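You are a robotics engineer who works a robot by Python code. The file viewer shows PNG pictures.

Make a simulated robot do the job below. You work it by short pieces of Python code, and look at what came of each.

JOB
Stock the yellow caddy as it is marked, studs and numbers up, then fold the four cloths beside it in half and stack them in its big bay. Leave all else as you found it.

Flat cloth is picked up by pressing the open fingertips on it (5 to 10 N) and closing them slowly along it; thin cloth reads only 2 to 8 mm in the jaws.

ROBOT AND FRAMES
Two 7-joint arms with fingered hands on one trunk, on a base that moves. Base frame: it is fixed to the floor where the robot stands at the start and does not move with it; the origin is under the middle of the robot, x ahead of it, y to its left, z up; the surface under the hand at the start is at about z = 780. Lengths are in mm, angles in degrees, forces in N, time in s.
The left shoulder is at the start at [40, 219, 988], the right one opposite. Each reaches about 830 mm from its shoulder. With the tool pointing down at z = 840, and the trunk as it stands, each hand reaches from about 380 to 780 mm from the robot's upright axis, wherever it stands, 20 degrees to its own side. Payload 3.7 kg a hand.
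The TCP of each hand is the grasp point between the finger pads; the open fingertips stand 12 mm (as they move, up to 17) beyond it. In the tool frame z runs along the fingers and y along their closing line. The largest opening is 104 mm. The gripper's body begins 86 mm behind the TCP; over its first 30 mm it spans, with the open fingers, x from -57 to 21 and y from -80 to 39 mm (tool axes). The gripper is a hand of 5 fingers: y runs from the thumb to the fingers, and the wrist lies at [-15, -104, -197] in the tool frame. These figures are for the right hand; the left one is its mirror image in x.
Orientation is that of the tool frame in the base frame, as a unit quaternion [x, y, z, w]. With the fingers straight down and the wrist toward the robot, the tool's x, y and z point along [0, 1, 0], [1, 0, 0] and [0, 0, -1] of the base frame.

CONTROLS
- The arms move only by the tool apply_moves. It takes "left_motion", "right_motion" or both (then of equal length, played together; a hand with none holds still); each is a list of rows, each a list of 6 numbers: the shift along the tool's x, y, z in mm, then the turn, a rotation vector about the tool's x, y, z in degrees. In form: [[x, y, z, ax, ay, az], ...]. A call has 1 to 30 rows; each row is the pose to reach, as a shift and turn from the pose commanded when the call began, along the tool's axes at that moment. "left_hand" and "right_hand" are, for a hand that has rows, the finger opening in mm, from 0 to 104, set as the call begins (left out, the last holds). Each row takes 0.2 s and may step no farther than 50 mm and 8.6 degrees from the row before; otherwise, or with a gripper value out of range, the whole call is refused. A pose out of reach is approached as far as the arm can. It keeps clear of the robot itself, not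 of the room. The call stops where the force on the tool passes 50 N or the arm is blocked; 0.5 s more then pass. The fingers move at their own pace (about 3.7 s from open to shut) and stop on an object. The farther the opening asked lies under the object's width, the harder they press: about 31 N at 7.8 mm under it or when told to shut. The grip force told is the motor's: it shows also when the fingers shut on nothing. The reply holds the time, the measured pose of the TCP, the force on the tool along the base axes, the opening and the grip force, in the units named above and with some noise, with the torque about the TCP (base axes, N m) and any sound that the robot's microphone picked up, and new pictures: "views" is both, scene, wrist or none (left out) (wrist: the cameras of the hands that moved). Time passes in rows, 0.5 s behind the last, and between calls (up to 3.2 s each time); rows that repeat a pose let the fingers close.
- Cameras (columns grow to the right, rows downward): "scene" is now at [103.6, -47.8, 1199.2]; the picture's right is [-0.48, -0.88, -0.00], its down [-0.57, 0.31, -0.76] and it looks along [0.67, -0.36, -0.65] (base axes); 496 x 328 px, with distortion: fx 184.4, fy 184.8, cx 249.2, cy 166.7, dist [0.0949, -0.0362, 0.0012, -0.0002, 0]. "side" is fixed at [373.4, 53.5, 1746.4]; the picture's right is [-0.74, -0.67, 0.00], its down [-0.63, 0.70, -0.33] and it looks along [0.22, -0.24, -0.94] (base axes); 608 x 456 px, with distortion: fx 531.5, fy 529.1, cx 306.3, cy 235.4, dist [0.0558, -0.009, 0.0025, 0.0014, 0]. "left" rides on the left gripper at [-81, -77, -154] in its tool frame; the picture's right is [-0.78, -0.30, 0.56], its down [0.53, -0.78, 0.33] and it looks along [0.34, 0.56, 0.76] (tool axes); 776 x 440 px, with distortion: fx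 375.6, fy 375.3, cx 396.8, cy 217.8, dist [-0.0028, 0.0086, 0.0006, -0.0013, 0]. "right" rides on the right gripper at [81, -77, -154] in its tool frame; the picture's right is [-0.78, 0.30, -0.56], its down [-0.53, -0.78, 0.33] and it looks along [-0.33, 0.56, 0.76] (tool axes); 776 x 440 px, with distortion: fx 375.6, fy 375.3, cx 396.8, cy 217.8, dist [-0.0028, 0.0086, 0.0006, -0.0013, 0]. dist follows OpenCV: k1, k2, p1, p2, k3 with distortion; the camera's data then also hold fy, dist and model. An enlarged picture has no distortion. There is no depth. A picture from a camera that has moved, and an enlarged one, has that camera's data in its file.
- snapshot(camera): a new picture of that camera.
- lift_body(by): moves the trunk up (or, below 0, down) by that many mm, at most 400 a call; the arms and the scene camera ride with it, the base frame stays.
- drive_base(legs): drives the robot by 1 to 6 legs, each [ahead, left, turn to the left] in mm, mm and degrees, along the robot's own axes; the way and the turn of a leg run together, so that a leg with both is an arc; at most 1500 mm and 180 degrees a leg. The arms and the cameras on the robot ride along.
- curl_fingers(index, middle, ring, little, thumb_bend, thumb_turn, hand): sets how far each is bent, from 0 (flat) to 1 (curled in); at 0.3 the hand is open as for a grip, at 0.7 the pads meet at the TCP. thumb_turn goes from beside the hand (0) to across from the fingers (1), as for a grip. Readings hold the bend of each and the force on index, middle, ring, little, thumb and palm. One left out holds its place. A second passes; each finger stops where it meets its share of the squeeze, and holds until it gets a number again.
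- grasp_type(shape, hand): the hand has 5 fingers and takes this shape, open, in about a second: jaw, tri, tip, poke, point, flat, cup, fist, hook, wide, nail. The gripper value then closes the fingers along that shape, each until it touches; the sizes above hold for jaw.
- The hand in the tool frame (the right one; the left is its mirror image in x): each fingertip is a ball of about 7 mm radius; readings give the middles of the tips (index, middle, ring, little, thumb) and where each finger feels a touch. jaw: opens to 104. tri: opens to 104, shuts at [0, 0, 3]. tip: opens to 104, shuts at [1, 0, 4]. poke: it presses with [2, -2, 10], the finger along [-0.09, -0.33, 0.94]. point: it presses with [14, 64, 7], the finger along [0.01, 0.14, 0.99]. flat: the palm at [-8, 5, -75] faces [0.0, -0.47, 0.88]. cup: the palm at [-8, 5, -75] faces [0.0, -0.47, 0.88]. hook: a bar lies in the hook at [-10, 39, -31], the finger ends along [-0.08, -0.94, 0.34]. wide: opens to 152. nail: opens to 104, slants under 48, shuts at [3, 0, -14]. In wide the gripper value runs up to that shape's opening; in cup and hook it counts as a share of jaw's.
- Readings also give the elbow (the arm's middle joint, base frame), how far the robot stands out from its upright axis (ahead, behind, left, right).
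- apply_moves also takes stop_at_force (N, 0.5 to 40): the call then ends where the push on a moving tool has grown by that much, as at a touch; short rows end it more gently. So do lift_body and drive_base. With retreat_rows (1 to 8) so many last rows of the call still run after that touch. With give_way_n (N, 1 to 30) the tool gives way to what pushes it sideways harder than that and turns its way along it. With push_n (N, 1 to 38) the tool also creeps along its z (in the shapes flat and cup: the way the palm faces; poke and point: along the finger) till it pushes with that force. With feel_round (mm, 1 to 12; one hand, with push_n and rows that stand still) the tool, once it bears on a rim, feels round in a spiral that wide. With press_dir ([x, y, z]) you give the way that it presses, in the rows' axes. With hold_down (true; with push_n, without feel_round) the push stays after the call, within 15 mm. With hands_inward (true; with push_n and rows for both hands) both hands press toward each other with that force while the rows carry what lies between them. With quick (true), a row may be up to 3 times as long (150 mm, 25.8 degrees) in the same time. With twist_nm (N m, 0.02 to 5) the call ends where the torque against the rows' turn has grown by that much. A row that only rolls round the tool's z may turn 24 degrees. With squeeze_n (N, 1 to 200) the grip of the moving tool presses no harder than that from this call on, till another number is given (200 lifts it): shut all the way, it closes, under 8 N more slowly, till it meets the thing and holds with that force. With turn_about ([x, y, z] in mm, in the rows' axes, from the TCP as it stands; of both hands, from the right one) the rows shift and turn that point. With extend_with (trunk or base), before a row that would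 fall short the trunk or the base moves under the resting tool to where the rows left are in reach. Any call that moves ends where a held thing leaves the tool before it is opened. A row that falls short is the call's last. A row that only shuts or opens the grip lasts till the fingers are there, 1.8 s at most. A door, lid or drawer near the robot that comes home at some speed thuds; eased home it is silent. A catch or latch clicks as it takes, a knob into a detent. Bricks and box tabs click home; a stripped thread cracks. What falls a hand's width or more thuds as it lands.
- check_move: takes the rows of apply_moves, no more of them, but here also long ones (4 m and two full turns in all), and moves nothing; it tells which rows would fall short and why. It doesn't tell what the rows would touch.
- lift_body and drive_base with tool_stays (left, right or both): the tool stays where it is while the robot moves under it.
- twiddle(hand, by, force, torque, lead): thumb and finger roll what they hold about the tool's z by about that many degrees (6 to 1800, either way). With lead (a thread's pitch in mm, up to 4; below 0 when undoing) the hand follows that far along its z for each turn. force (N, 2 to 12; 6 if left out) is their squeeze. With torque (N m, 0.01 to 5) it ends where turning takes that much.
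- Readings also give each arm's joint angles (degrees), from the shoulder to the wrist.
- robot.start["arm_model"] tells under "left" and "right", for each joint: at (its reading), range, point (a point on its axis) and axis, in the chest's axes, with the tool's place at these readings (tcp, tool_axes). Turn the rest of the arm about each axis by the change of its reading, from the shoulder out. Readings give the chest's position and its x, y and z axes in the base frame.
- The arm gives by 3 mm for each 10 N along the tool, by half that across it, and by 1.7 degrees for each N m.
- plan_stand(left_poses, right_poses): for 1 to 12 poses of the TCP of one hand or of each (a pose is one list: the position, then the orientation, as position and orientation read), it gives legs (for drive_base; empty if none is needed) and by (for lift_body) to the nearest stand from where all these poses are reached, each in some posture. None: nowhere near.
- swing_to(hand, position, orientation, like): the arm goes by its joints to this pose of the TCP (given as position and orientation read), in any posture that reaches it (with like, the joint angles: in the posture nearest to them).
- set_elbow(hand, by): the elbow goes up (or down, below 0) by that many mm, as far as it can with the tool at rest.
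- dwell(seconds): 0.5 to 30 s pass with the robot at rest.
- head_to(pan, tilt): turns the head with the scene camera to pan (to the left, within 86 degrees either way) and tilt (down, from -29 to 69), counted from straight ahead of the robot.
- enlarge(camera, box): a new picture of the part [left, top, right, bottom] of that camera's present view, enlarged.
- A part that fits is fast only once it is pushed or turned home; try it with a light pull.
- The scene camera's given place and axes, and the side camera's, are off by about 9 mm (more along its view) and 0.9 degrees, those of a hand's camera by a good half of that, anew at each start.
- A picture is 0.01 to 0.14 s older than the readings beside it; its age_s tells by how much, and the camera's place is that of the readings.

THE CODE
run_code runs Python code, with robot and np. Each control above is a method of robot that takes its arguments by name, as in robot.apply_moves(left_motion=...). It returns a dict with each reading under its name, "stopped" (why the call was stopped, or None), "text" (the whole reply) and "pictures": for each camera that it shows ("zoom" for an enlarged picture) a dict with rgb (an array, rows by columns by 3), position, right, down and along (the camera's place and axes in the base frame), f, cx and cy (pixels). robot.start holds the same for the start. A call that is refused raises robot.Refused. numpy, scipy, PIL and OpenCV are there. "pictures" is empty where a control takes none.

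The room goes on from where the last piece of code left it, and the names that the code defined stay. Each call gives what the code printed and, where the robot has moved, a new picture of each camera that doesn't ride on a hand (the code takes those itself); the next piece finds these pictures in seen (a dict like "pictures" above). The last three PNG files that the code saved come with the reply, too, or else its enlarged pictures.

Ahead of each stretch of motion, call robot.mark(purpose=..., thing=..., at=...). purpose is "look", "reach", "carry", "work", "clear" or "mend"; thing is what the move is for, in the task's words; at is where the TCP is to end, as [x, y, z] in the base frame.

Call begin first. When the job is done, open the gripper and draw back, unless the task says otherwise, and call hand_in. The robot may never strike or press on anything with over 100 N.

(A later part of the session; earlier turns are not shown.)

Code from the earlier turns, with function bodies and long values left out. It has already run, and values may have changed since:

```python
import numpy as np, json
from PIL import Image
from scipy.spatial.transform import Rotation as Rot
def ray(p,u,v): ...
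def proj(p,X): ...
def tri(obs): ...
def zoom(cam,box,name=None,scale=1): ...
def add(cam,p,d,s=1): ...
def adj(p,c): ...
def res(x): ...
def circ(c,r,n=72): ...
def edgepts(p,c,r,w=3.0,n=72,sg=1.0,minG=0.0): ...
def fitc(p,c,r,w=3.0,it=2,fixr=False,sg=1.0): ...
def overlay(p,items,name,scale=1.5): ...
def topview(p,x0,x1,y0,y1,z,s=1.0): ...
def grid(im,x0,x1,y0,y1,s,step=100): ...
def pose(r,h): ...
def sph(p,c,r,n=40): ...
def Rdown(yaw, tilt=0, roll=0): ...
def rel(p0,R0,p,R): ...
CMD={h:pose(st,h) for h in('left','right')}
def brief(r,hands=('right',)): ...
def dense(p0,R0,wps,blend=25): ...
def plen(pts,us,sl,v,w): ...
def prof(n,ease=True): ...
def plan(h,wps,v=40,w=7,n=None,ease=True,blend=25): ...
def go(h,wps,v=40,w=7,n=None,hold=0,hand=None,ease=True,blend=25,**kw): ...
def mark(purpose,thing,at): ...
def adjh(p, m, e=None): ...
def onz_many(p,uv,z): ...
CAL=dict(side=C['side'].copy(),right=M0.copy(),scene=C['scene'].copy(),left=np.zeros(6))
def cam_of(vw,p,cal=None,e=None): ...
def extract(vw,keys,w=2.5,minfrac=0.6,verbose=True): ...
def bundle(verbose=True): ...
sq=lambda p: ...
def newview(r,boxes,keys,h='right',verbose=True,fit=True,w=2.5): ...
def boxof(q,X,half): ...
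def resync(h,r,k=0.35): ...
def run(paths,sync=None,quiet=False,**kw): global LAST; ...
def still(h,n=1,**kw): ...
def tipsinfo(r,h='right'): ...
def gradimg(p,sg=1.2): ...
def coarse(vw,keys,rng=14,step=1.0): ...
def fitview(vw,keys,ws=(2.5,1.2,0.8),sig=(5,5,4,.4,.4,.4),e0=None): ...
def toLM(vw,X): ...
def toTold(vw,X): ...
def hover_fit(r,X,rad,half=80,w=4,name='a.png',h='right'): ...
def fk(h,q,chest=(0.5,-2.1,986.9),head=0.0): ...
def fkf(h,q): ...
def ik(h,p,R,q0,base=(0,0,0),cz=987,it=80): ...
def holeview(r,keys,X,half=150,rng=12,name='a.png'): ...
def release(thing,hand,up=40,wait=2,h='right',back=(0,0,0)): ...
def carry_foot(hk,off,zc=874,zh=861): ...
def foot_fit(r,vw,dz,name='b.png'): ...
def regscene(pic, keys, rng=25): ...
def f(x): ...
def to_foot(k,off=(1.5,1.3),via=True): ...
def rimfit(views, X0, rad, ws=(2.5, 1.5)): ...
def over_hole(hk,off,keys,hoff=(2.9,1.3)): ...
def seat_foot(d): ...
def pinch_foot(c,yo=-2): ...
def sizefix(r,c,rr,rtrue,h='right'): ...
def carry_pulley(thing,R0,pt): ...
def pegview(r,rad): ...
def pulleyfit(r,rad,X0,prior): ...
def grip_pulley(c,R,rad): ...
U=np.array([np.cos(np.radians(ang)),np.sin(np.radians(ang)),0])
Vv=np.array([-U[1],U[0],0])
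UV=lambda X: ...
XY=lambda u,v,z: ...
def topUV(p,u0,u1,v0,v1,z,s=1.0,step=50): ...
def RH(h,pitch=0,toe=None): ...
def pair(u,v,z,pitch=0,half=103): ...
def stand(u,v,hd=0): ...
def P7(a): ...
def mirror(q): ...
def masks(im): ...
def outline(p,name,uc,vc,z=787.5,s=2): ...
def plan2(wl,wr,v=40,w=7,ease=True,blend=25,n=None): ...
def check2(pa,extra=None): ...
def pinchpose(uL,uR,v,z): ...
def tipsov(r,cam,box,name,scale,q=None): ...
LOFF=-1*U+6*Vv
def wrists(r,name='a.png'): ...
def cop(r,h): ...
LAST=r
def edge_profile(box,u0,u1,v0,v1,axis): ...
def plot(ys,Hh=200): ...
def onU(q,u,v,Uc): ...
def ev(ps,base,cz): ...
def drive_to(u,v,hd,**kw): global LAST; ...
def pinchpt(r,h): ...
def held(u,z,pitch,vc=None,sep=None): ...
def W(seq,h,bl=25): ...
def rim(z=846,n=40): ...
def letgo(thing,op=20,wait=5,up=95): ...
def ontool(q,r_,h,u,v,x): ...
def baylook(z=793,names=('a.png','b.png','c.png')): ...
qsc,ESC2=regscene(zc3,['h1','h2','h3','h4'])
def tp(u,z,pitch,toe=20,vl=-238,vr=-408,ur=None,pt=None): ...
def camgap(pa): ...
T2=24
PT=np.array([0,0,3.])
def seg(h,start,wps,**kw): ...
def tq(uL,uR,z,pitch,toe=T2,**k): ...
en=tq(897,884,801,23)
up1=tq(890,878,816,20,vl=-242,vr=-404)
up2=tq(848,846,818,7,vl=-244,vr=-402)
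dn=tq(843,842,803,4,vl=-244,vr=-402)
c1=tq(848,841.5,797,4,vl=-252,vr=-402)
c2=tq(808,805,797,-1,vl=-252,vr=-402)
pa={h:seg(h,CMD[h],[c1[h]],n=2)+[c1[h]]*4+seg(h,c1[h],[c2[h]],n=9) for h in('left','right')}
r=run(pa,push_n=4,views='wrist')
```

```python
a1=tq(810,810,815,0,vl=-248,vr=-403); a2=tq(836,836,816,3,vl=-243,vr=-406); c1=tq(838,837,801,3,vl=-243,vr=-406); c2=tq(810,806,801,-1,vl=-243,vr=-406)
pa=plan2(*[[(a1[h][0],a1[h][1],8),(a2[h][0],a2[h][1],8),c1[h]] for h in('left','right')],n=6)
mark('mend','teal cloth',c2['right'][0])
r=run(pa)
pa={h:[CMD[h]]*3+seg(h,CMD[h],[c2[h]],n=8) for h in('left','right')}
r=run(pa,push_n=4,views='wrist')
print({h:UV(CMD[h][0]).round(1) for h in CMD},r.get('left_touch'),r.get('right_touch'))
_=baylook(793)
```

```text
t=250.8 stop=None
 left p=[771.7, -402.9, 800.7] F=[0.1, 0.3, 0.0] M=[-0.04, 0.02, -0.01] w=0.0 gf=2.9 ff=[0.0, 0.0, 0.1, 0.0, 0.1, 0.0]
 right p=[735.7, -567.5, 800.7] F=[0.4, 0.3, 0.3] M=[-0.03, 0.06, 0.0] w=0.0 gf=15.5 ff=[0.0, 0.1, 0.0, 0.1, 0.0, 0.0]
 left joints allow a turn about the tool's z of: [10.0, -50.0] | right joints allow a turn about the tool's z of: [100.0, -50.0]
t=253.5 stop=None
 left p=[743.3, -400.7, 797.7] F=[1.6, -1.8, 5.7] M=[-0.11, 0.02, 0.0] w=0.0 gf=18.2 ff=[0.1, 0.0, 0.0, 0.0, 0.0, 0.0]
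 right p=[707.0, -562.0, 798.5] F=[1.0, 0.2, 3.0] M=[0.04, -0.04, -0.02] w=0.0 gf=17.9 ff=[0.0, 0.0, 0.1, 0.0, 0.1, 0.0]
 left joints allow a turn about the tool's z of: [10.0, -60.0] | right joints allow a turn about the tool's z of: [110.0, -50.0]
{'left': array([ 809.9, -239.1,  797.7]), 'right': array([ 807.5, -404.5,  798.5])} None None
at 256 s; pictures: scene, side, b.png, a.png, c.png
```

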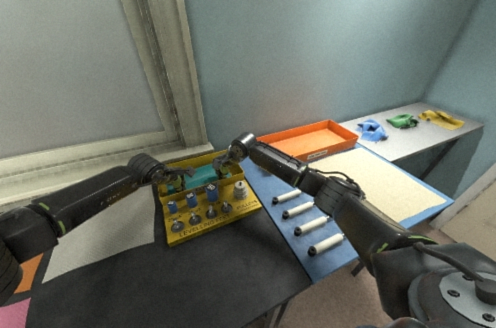

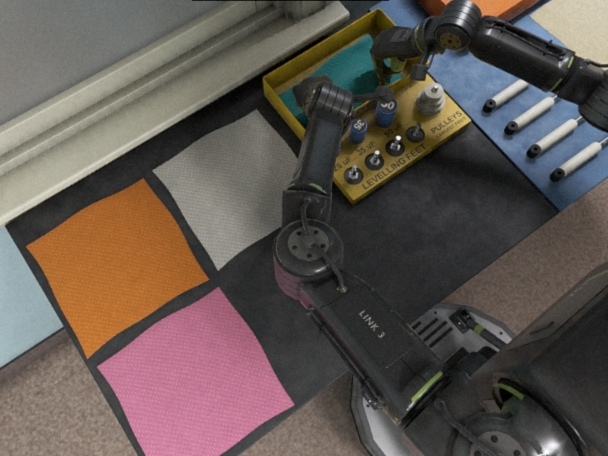

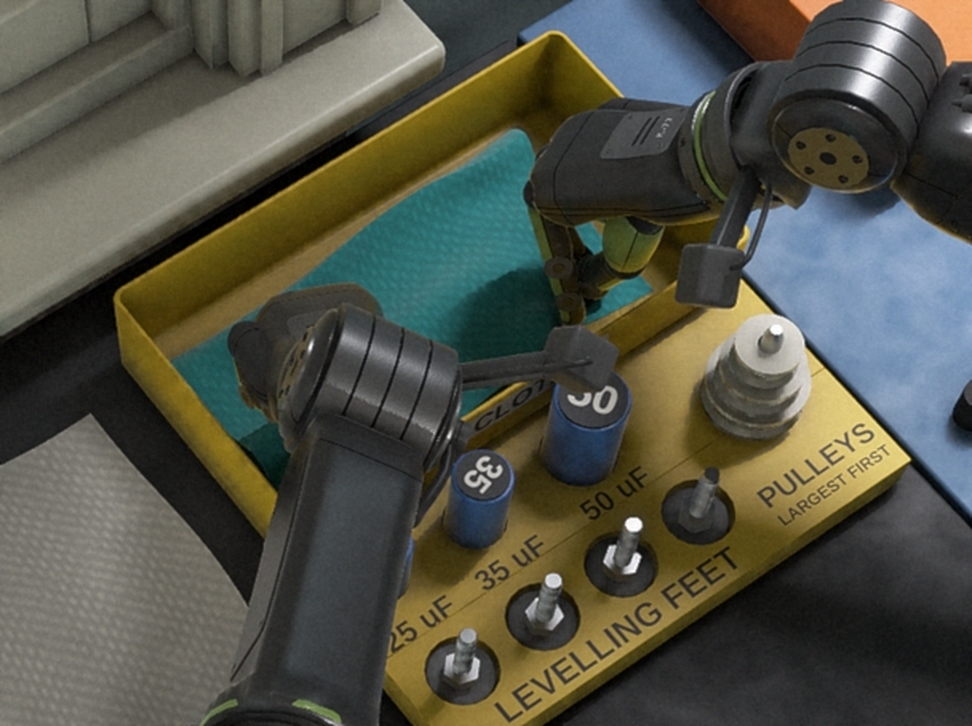

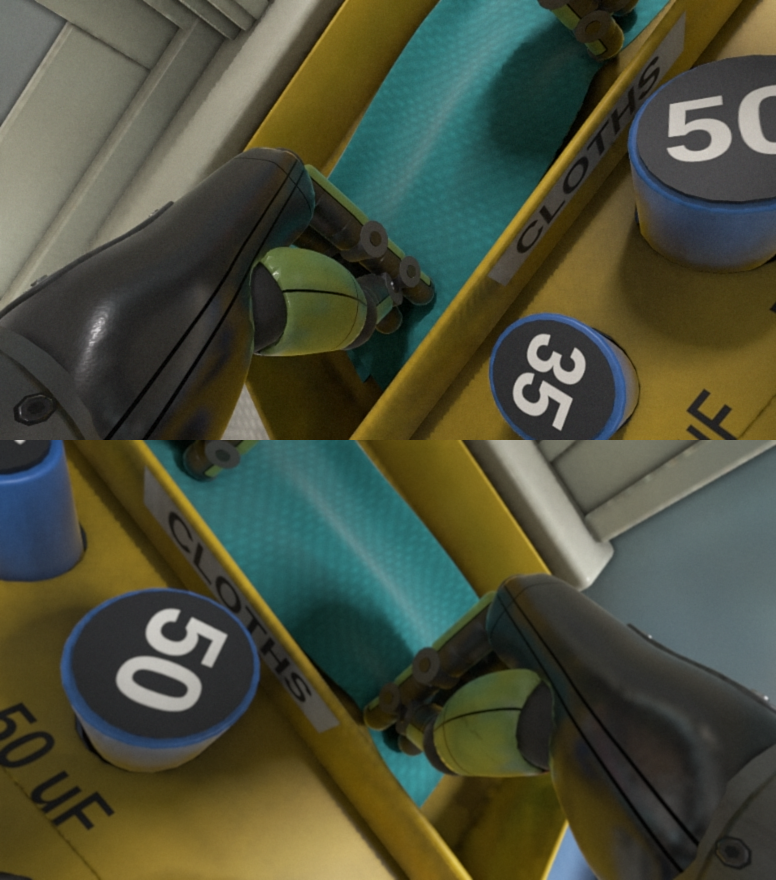

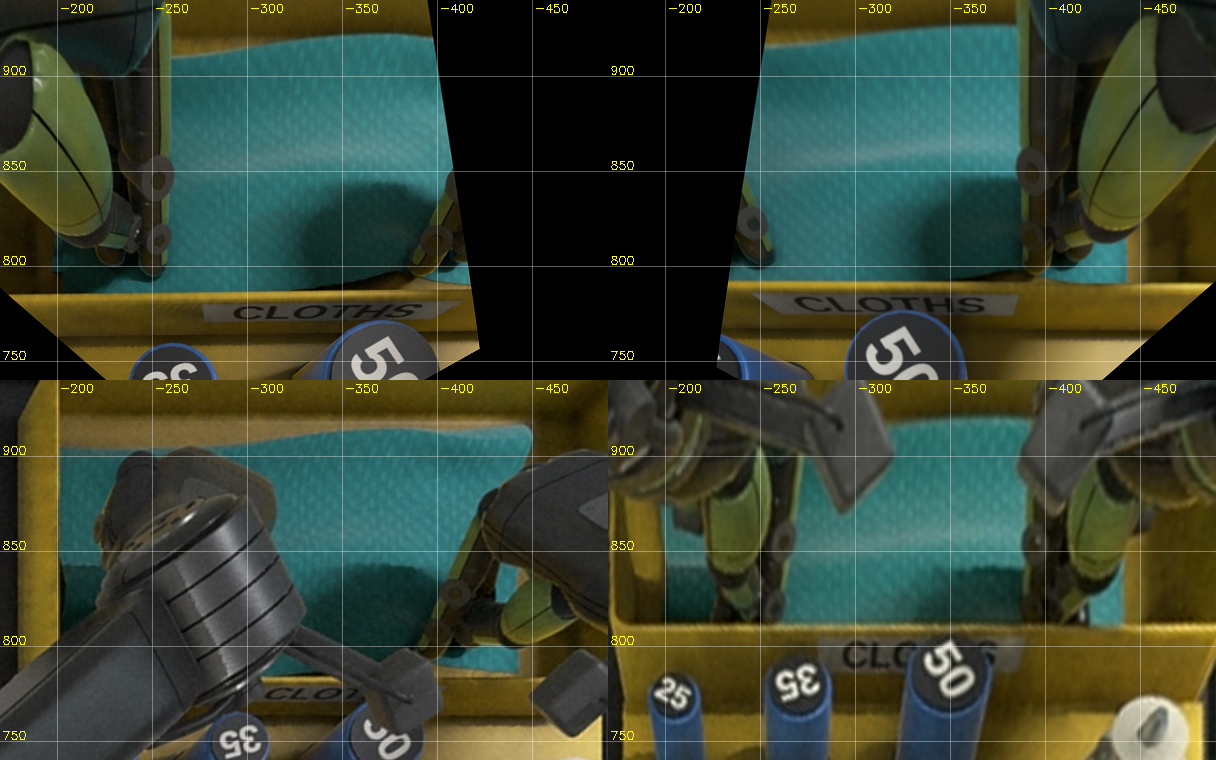

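```python
T3=12; H3=96
def pp(uL,uR,v,z,pitch=0,pl=-0.3):
    return {'left':(XY(uL,v+H3,z)+LOFF,RH('left',pitch+pl,T3)),'right':(XY(uR,v-H3,z)+[1.2,1.5,0],RH('right',pitch,T3))}
g=pp(779,779,-26,822); g1=pp(779,779,-26,880)
l0,r0=CMD['left'],CMD['right']
wl=[(l0[0]+[0,0,45]+10*U,l0[1],20),(l0[0]+[0,0,115]+10*U+40*Vv,RH('left',3,22),45),(XY(785,45,900),RH('left',0,14),45),g['left']]
wr=[(r0[0]+[0,0,45]+10*U,r0[1],20),(r0[0]+[0,0,115]+10*U+40*Vv,RH('right',3,22),45),(XY(785,-125,905),RH('right',0,14),40),g['right']]
pa=plan2(wl,wr,n=18)
camgap(pa); print([UV(p).round() for p,R in pa['right']]); check2(pa,pp(779,779,-26,793))
```

```text
[(73, 162, 165), (73, 162, 165), (72, 162, 164), (71, 161, 163), (69, 160, 162), (67, 159, 161), (64, 157, 158), (62, 155, 156), (59, 153, 154), (57, 151, 153), (54, 150, 151), (52, 148, 149), (50, 146, 147), (47, 144, 145), (50, 147, 148), (56, 154, 154), (61, 158, 157), (63, 160, 159)]
[array([ 810., -404.,  809.]), array([ 814., -404.,  830.]), array([ 817., -398.,  855.]), array([ 818., -385.,  878.]), array([ 817., -368.,  898.]), array([ 815., -345.,  910.]), array([ 811., -318.,  912.]), array([ 808., -292.,  911.]), array([ 804., -266.,  910.]), array([ 801., -240.,  909.]), array([ 797., -213.,  908.]), array([ 793., -187.,  907.]), array([ 790., -161.,  906.]), array([ 786., -137.,  897.]), array([ 783., -124.,  875.]), array([ 782., -122.,  848.]), array([ 780., -121.,  831.]), array([ 780., -120.,  822.])]
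every row is in reach
left fingertips at the last pose, as now bent (base frame): [[770.0, -91.0, 790.0], [773.0, -71.0, 794.0], [783.0, -59.0, 857.0], [787.0, -48.0, 862.0], [785.0, -87.0, 793.0]]
right fingertips at the last pose, as now bent (base frame): [[736.0, -268.0, 787.0], [733.0, -289.0, 790.0], [734.0, -303.0, 855.0], [732.0, -315.0, 861.0], [746.0, -278.0, 792.0]]
at 258 s; pictures: scene, side
```

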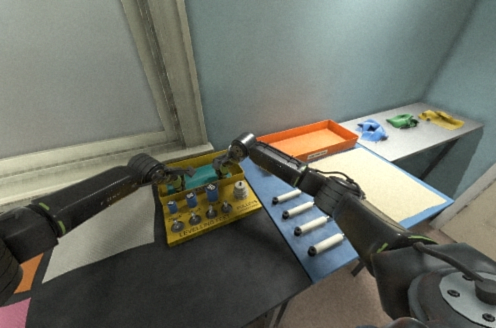

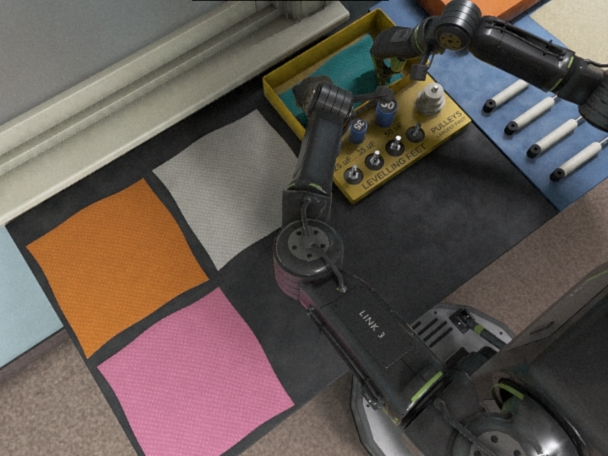

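```python
wl[2]=(XY(785,76,903),RH('left',0,14),42)
pa=plan2(wl,wr,n=18); camgap({h:pa[h][::2] for h in pa})
mark('reach','grey cloth',g['right'][0])
r=run(pa,left_hand=66,right_hand=66,views='wrist'); tipsinfo(r,'left'); tipsinfo(r,'right')
zsd=sq(zoom('side',[250,0,470,190],'b.png',1.6))
qR=adjh(r['pictures']['right'],CAL['right']); qL=adj(r['pictures']['left'],np.r_[-7*Vv+2*U,0,0,0])
Image.fromarray(np.vstack([qL['rgb'],qR['rgb']])).save('a.png')
Image.fromarray(np.hstack([topUV(q,640,940,-180,130,787.5,1.6) for q in(qL,qR)])).save('c.png')
```

```text
[(73, 162, 165), (74, 164, 165), (74, 165, 165), (72, 164, 166), (70, 163, 165), (69, 163, 164), (67, 162, 163), (69, 165, 165), (64, 161, 161)]
t=263.4 stop=None
 left p=[776.4, -82.9, 820.5] F=[0.4, 0.1, -0.3] M=[-0.03, 0.04, -0.01] w=67.0 gf=0.1 ff=[0.1, 0.0, 0.0, 0.0, 0.0, 0.0]
 right p=[738.0, -278.4, 819.2] F=[-0.1, -0.1, 0.4] M=[0.02, 0.01, 0.01] w=63.7 gf=0.1 ff=[0.1, 0.0, 0.0, 0.0, 0.0, 0.1]
 left joints allow a turn about the tool's z of: [0.0, -120.0] | right joints allow a turn about the tool's z of: [40.0, -70.0]
  tips [[-8.6, 40.0, 4.8], [8.7, 40.0, 3.6], [-0.4, -41.4, 2.7]]
  tips [[8.2, 40.6, 3.7], [-9.1, 41.3, 4.0], [-0.4, -41.2, 3.1]]
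at 263 s; pictures: scene, side, b.png, a.png, c.png
```

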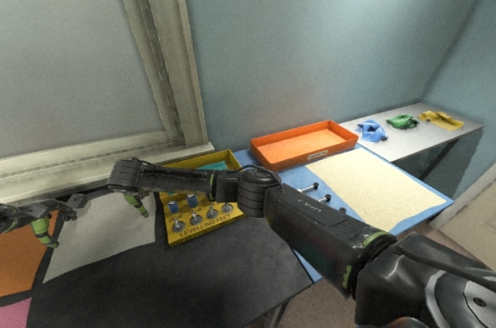

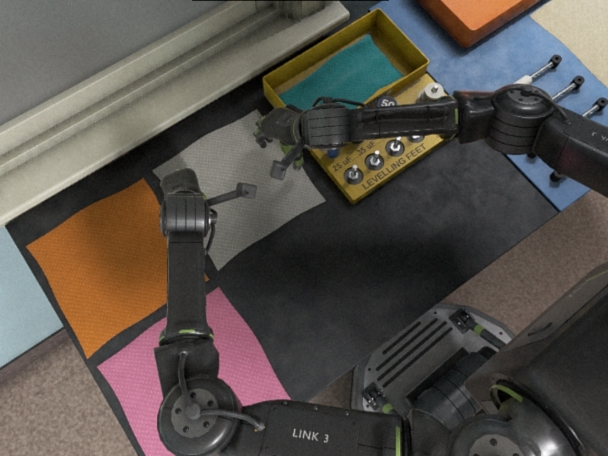

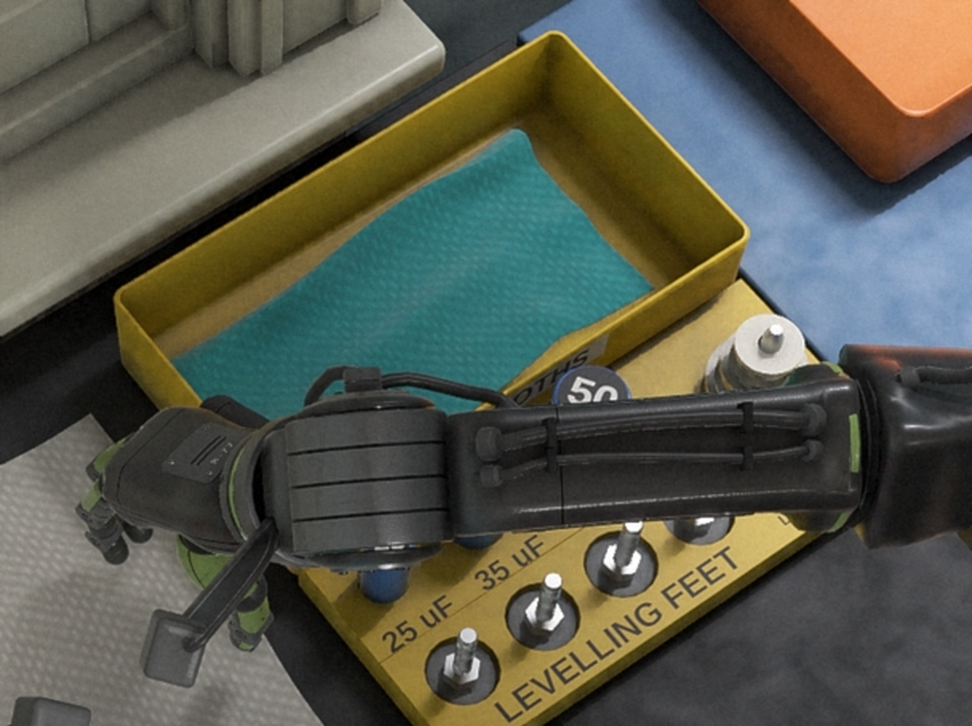

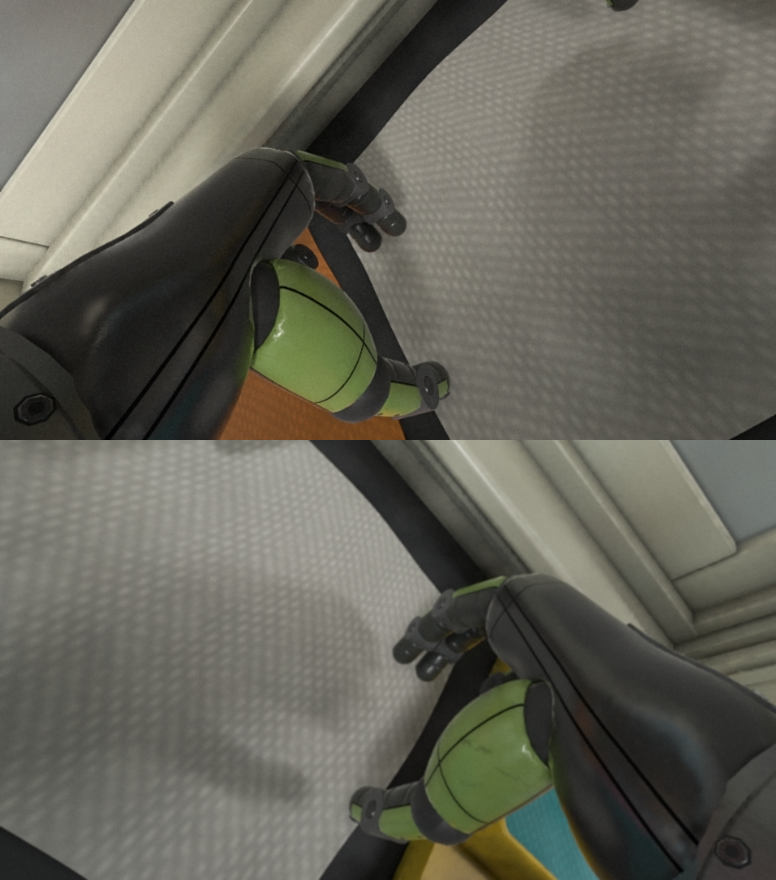

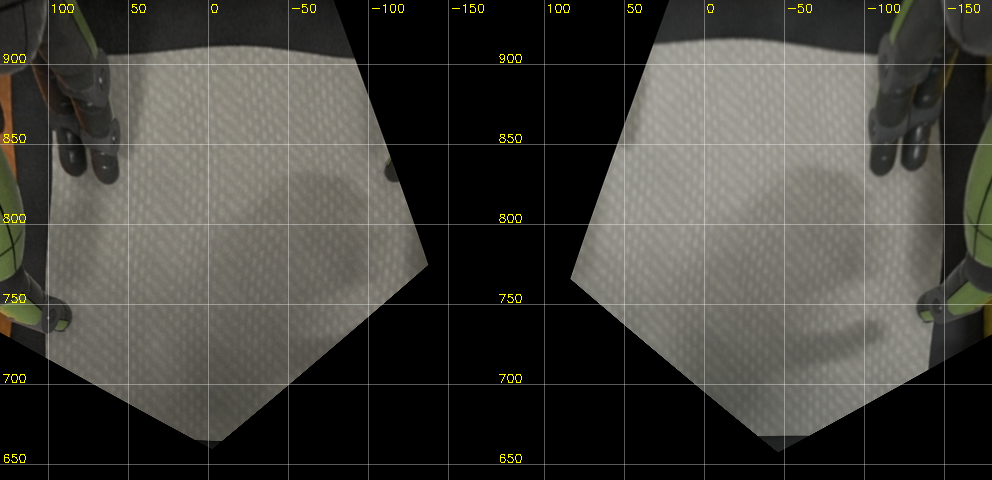

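```python
r0_=LAST
g=pp(779.5,779,-26,798)
pa={h:seg(h,CMD[h],[g[h]],n=4)+[g[h]]*5 for h in g}
mark('reach','grey cloth',pp(779,779,-26,795)['right'][0])
r=run(pa,push_n=6)
def cop2(r,r0,h):
    F=np.array(r[h+'_ft_force'])-r0[h+'_ft_force']; M=np.array(r[h+'_moment'])-r0[h+'_moment']; p,R=pose(r,h)
    print(h,'F',UV(F).round(1),'cop u,v',np.round([-(M@Vv+0.011*(F@U))/F[2]*1000,(M@U-0.011*(F@Vv))/F[2]*1000]),'tips',[UV(p+R.apply(r[h+'_fingertips'][i])).round(1).tolist() for i in(0,1,4)])
for h in g: cop2(r,r0_,h)
```

```text
t=265.7 stop=None
 left p=[779.2, -85.3, 794.1] F=[-0.8, 1.8, 5.7] M=[-0.09, -0.17, 0.03] w=64.7 gf=0.0 ff=[0.0, 0.0, 0.0, 0.1, 0.0, 0.0]
 right p=[738.6, -278.1, 794.6] F=[-0.6, -1.1, 6.6] M=[-0.09, -0.1, -0.09] w=68.0 gf=0.0 ff=[0.0, 0.0, 0.1, 0.1, 0.1, 0.0]
 left joints allow a turn about the tool's z of: [0.0, -110.0] | right joints allow a turn about the tool's z of: [40.0, -60.0]
left F [-1.5  1.4  6. ] cop u,v [39. -5.] tips [[818.9, 60.6, 791.6], [819.5, 77.0, 789.8], [739.5, 85.0, 791.3]]
right F [-0.3 -1.1  6.2] cop u,v [ 22. -12.] tips [[818.0, -103.6, 790.9], [822.3, -120.4, 790.7], [739.8, -129.1, 791.4]]
at 266 s; pictures: scene, side
```

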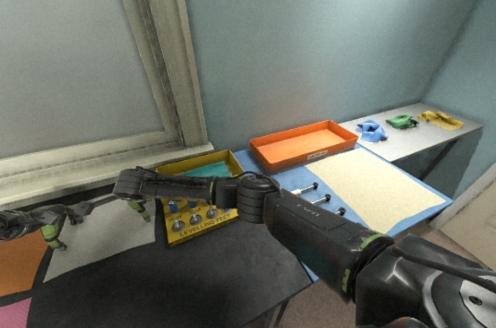

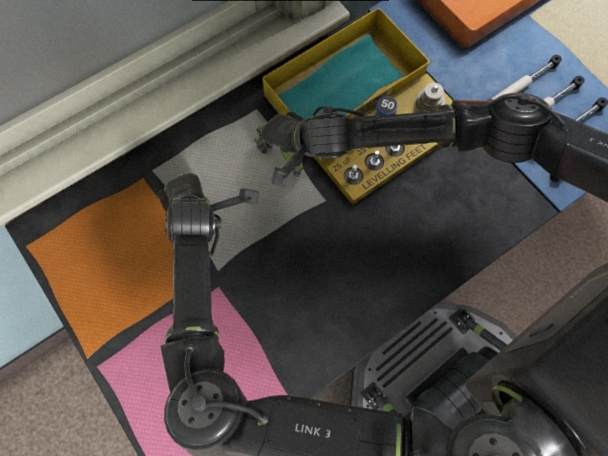

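```python
def tilt(h,deg):
    p,R=CMD[h]; return (p,Rot.from_rotvec(-np.radians(deg)*Vv)*R)
pa={'left':[tilt('left',1.0)]*3,'right':[tilt('right',0.5)]*3}
mark('work','grey cloth',CMD['right'][0])
r=run(pa,push_n=6)
for h in g: cop2(r,r0_,h)
```

```text
t=266.8 stop=None
 left p=[778.4, -86.4, 794.1] F=[-0.2, 2.0, 5.3] M=[-0.01, 0.0, -0.05] w=65.3 gf=0.0 ff=[0.0, 0.0, 0.0, 0.1, 0.0, 0.0]
 right p=[738.7, -278.0, 794.2] F=[-0.8, -1.3, 6.7] M=[-0.07, -0.04, -0.12] w=64.4 gf=0.0 ff=[0.0, 0.0, 0.1, 0.0, 0.1, 0.0]
 left joints allow a turn about the tool's z of: [0.0, -110.0] | right joints allow a turn about the tool's z of: [40.0, -60.0]
left F [-1.   1.7  5.6] cop u,v [8. 2.] tips [[816.9, 59.0, 791.1], [820.2, 76.3, 790.3], [739.6, 84.9, 790.3]]
right F [-0.4 -1.3  6.3] cop u,v [ 11. -10.] tips [[818.1, -103.5, 790.8], [822.4, -120.3, 790.6], [739.9, -129.0, 790.8]]
at 267 s; pictures: scene, side
```

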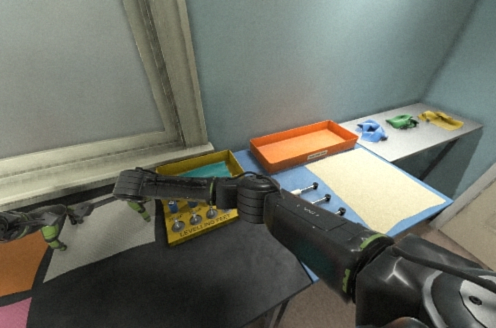

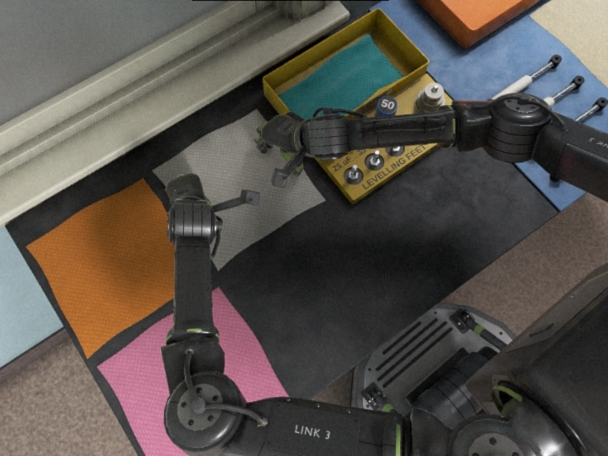

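```python
r=run({h:[CMD[h]]*13 for h in g},left_hand=0,right_hand=0,squeeze_n=18,push_n=4.5,views='wrist')
tipsinfo(r,'left'); tipsinfo(r,'right'); wrists(r)
qR=adjh(r['pictures']['right'],CAL['right']); qL=adj(r['pictures']['left'],np.r_[-7*Vv+2*U,0,0,0])
Image.fromarray(np.hstack([topUV(q,640,940,-180,130,787.5,1.6) for q in(qL,qR)])).save('c.png')
```

```text
t=272.7 stop=None
 left p=[777.7, -86.9, 794.5] F=[-0.1, -0.1, 4.6] M=[-0.06, 0.03, 0.0] w=1.3 gf=18.1 ff=[0.0, 0.1, 0.1, 0.1, 0.0, 0.0]
 right p=[738.8, -278.0, 794.4] F=[0.3, -0.4, 3.9] M=[0.03, -0.02, 0.0] w=1.3 gf=17.8 ff=[0.1, 0.1, 0.0, 0.0, 0.0, 0.0]
 left joints allow a turn about the tool's z of: [0.0, -120.0] | right joints allow a turn about the tool's z of: [40.0, -60.0]
  tips [[-9.7, 6.0, 4.3], [8.3, 5.8, 2.9], [-1.6, -4.6, 1.2]]
  tips [[9.2, 3.0, 3.4], [-9.2, 9.3, 2.2], [-2.0, -5.3, 1.1]]
at 273 s; pictures: scene, side, a.png, c.png
```

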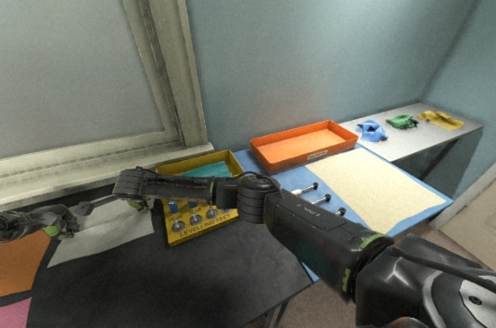

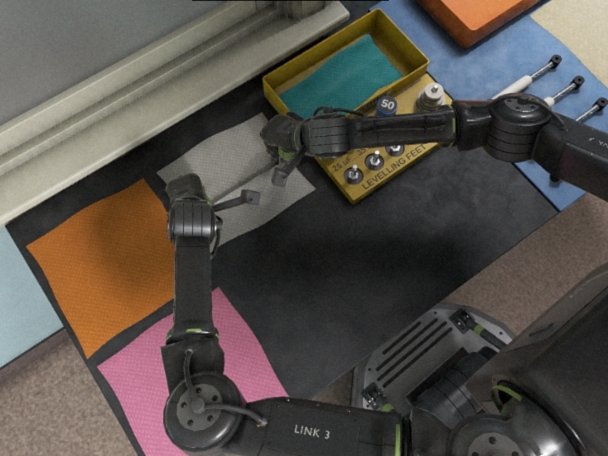

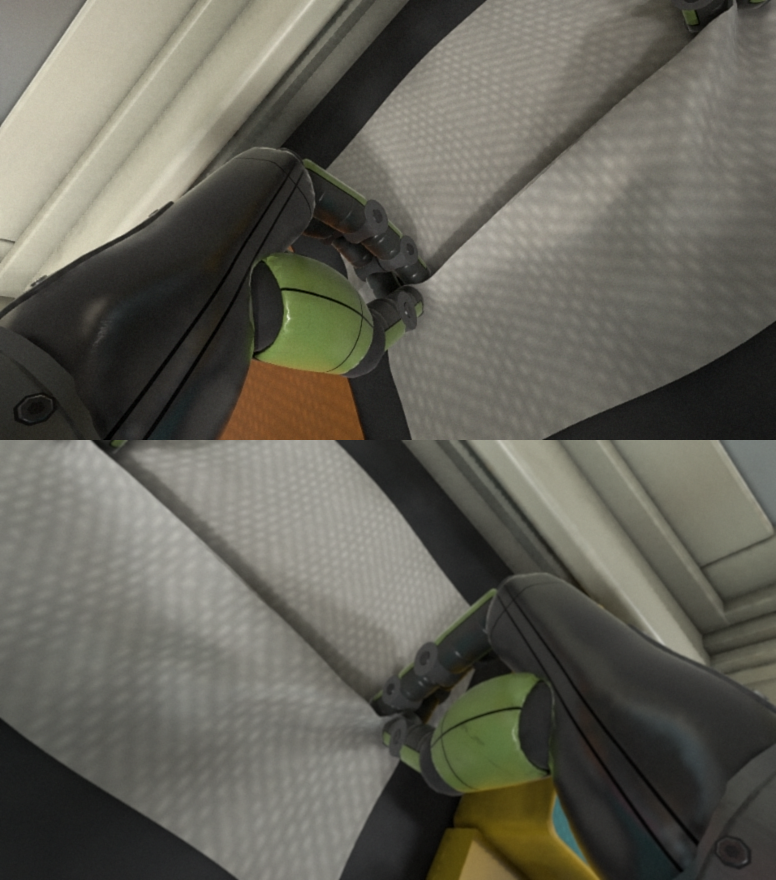

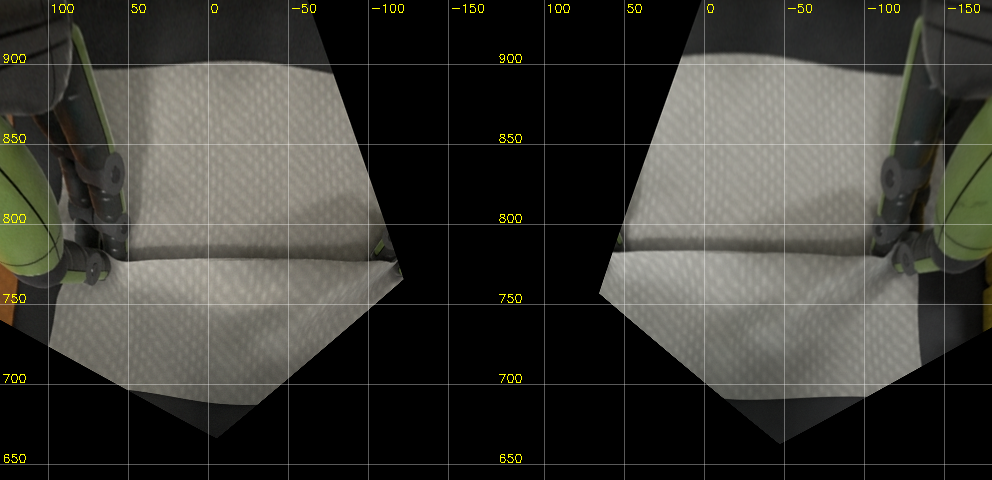

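```python
def grab():
    global G0,GC
    G0={h:CMD[h] for h in('left','right')}
    GC=UV((G0['left'][0]-LOFF+G0['right'][0]-[1.2,1.5,0])/2)
def hd(u,v,z,pitch=0,spread=0):
    Q=Rot.from_rotvec(-np.radians(pitch)*Vv); o={}
    for h,s in(('left',1),('right',-1)):
        p,R=G0[h]; o[h]=(p+XY(u-GC[0],v-GC[1]+s*spread/2,z-GC[2]),Q*R)
    return o
grab(); print(GC)
a=hd(GC[0],GC[1],GC[2]+30); b=hd(790,GC[1],1000,6)
pa=plan2(W([a,b],'left'),W([a,b],'right'),n=14)
mark('work','grey cloth',b['right'][0])
r=run(pa,views='wrist'); tipsinfo(r,'left'); tipsinfo(r,'right'); wrists(r)
z1=zoom('scene',[0,110,200,290],'b.png',1.0)
z2=zoom('side',[130,60,350,280],'c.png',1.2)
```

```text
[779.63 -26.34 794.45]
t=275.9 stop=None
 left p=[788.4, -88.8, 997.5] F=[0.1, -0.4, 0.0] M=[-0.01, 0.04, -0.01] w=0.0 gf=18.0 ff=[0.0, 0.0, 0.1, 0.0, 0.2, 0.0]
 right p=[748.1, -279.6, 997.4] F=[-0.1, 0.6, 0.3] M=[-0.01, 0.0, -0.01] w=1.0 gf=17.8 ff=[0.0, 0.1, 0.2, 0.1, 0.0, 0.0]
 left joints allow a turn about the tool's z of: [0.0, -130.0] | right joints allow a turn about the tool's z of: [50.0, -80.0]
  tips [[-9.8, 4.6, 5.4], [7.3, 2.1, 2.9], [-1.4, -4.7, 2.0]]
  tips [[9.2, 3.0, 3.4], [-9.2, 9.3, 2.2], [-2.3, -3.9, 0.7]]
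at 277 s; pictures: scene, side, a.png, b.png, c.png
```

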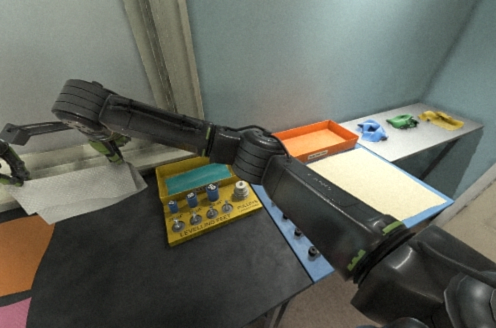

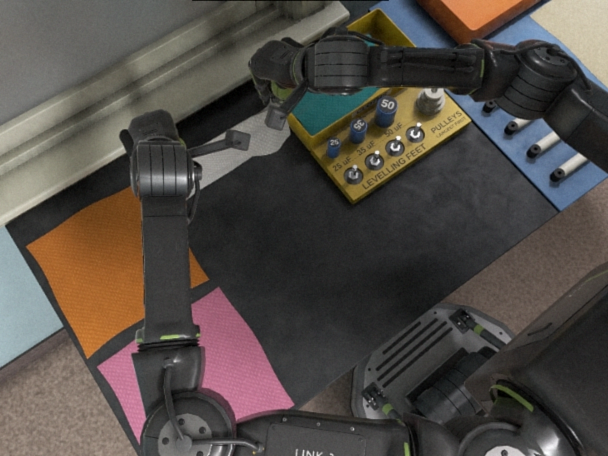

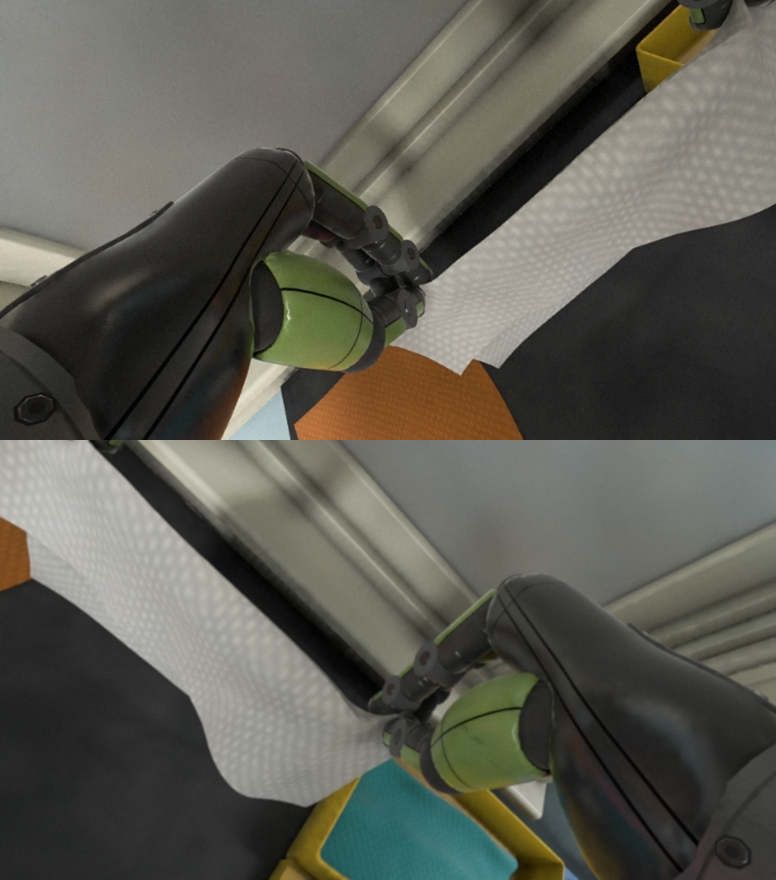

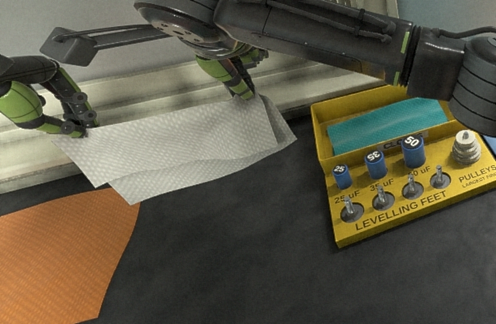

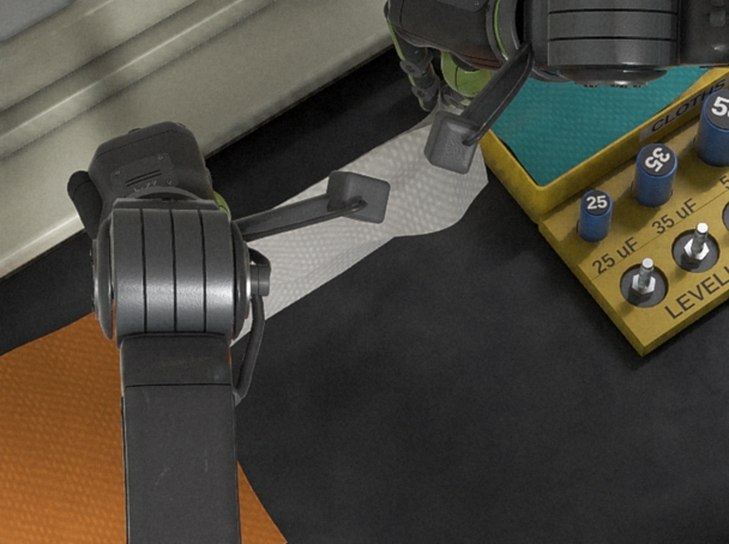

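```python
z1=adj(zoom('scene',[0,140,165,249],'b.png',2.0),ESC2); print(z1['rgb'].shape)
qR=adjh(robot.snapshot(camera='right')['pictures']['right'],CAL['right']); qL=adj(robot.snapshot(camera='left')['pictures']['left'],np.r_[-7*Vv+2*U,0,0,0])
Image.fromarray(np.vstack([qL['rgb'],qR['rgb']])).save('a.png')
```

```text
(324, 496, 3)
at 277 s; pictures: b.png, a.png
```

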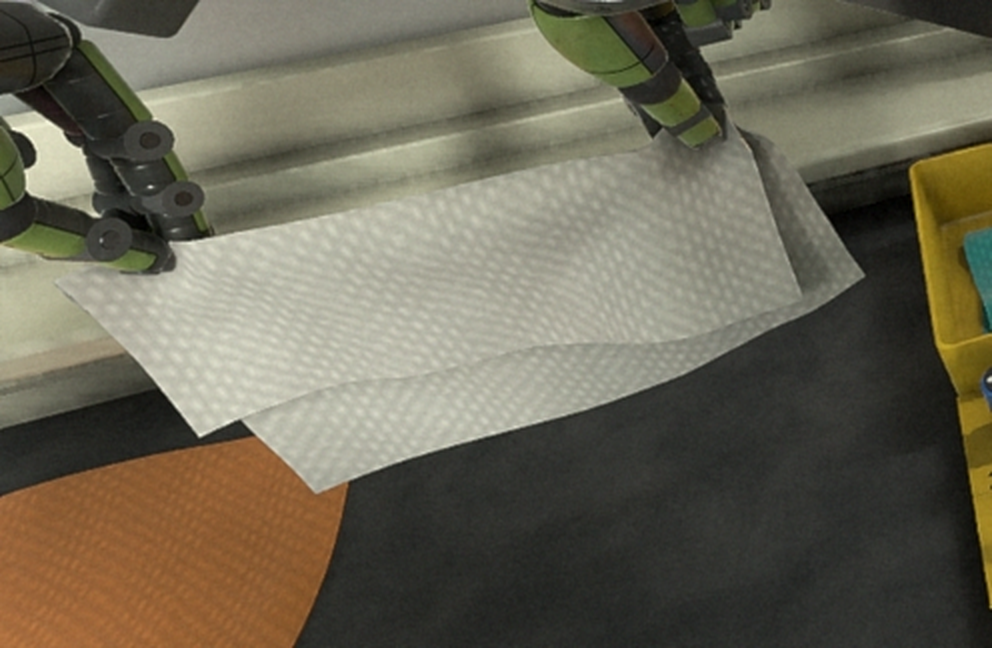

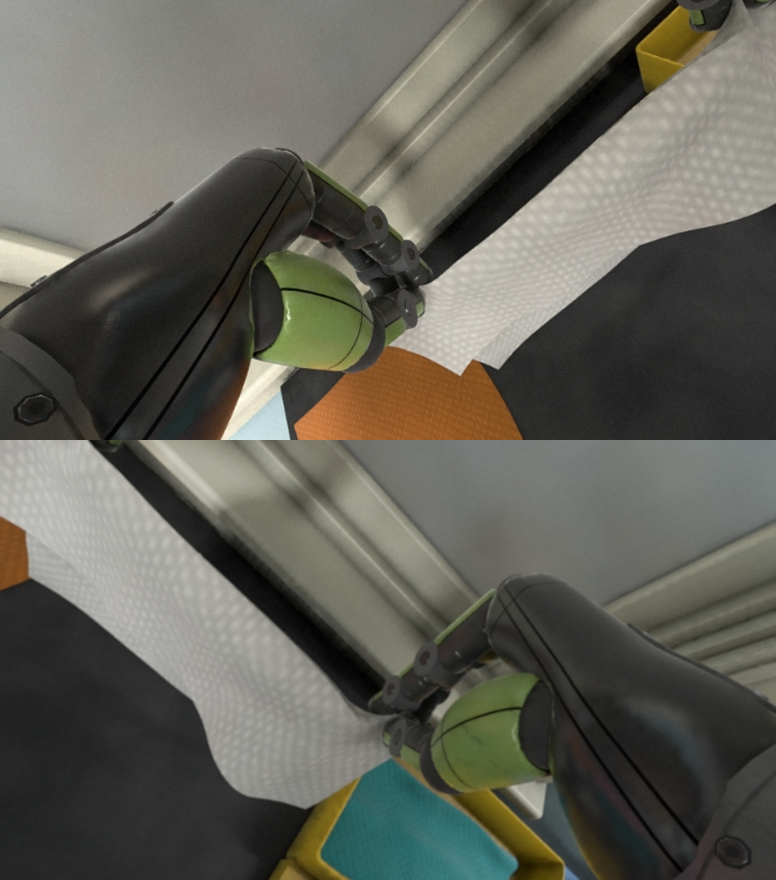

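```python
for n,obs in dict(nearL=[(z1,100,218.5),(qL,461,375)],farL=[(z1,158.5,246),(qL,499,369),(qR,30,136)],nearR=[(z1,400,149.5),(qR,306,368)],thumbL=[(z1,80,131),(qL,416,305)],thumbR=[(z1,352,68),(qR,390,295)]).items():
    X,res=tri(obs); print(n,UV(X).round(1),res)
def onU(p,u,v,U0):
    o,d=ray(p,u,v); return UV(o+d*(U0-o@U)/(d@U))
for n,(u,v) in dict(foldL=(27,141.5),foldmid=(210,94),farR=(432,138),farmid=(300,202),nearmid=(220,184),nearbulge=(290,172)).items(): print(n,onU(z1,u,v,790).round(1),onU(z1,u,v,805).round(1))
print({h:UV(pose(LAST,h)[0]).round(1) for h in CMD})
```

```text
nearL [774.5  94.8 906.6] [1.8, 1.8]
farL [786.3  89.9 845.9] [2.2, 3.5, 3.1]
nearR [ 764.7 -133.7  899.8] [0.1, 0.1]
thumbL [783.5  63.9 989.5] [3.0, 3.0]
thumbR [ 788.8 -124.   986.6] [1.1, 1.1]
foldL [790.   95.2 987.8] [805.  105.9 977.8]
foldmid [790.  -22.7 993.2] [805.  -15.5 983.3]
farR [ 790.  -158.2  880.9] [ 805.  -155.   867.7]
farmid [790.  -25.5 845.8] [805.  -18.3 831.5]
nearmid [790.   16.8 896. ] [805.   25.2 883.3]
nearbulge [790.  -34.6 887.6] [805.  -27.8 874.6]
{'left': array([789.8,  75.4, 997.5]), 'right': array([ 789.6, -119.6,  997.4])}
at 277 s; pictures: none, as the robot has not moved
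```

```python
vg=GC[1]
seq=[hd(850,vg,975,5),hd(866,vg,946,4),hd(835,vg,928,3),hd(722,vg,815,1),hd(694,vg,800,0.5)]
pa=plan2(W(seq,'left',12),W(seq,'right',12),n=26)
check2(pa); print([UV(p).round()[[0,2]].tolist() for p,R in pa['right']])
mark('mend','grey cloth',seq[-1]['right'][0])
r=run(pa,views='wrist'); wrists(r)
qR=adjh(r['pictures']['right'],CAL['right']); qL=adj(r['pictures']['left'],np.r_[-7*Vv+2*U,0,0,0])
zsd=sq(zoom('side',[130,80,350,300],'b.png',1.2))
Image.fromarray(np.hstack([topUV(q,640,900,-180,130,790,1.3) for q in(qL,qR,zsd)])).save('c.png')
```

```text
left hand would fall short: row 8 (row 8: joint 7 at its end (1 is at the shoulder); short by 6.0 mm and 0.0 degrees; another posture of the arm reaches the last pose; with extend_with the robot looks for a place from which the rows are in reach)
left fingertips at the last pose, as now bent (base frame): [[694.0, -80.0, 795.0], [698.0, -63.0, 797.0], [699.0, -44.0, 865.0], [703.0, -32.0, 871.0], [688.0, -68.0, 797.0]]
right fingertips at the last pose, as now bent (base frame): [[658.0, -252.0, 796.0], [664.0, -270.0, 798.0], [651.0, -286.0, 865.0], [648.0, -298.0, 871.0], [651.0, -263.0, 799.0]]
[[795.0, 996.0], [805.0, 992.0], [817.0, 987.0], [829.0, 983.0], [842.0, 978.0], [852.0, 970.0], [859.0, 959.0], [862.0, 947.0], [853.0, 938.0], [842.0, 931.0], [831.0, 923.0], [822.0, 914.0], [812.0, 905.0], [803.0, 895.0], [794.0, 886.0], [784.0, 877.0], [775.0, 867.0], [766.0, 858.0], [756.0, 849.0], [747.0, 839.0], [738.0, 830.0], [728.0, 821.0], [718.0, 813.0], [706.0, 806.0], [698.0, 802.0], [695.0, 800.0]]
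t=279.5 stop=None
 left p=[857.0, -102.3, 951.2] F=[0.1, -0.1, 0.0] M=[-0.08, 0.04, -0.03] w=0.0 gf=17.9 ff=[0.0, 0.0, 0.0, 0.0, 0.0, 0.0]
 right p=[820.5, -295.0, 947.2] F=[-0.1, 1.0, -0.3] M=[-0.03, -0.04, -0.03] w=1.0 gf=18.2 ff=[0.0, 0.0, 0.0, 0.1, 0.0, 0.0]
 left hand out of reach, approached as far as the arm can: row 8 (row 8: joint 7 at its end (1 is at the shoulder); short by 6.0 mm and 0.0 degrees) | left joints allow a turn about the tool's z of: [0.0, -90.0] | right joints allow a turn about the tool's z of: [20.0, -30.0]
at 280 s; pictures: scene, side, a.png, b.png, c.png
```

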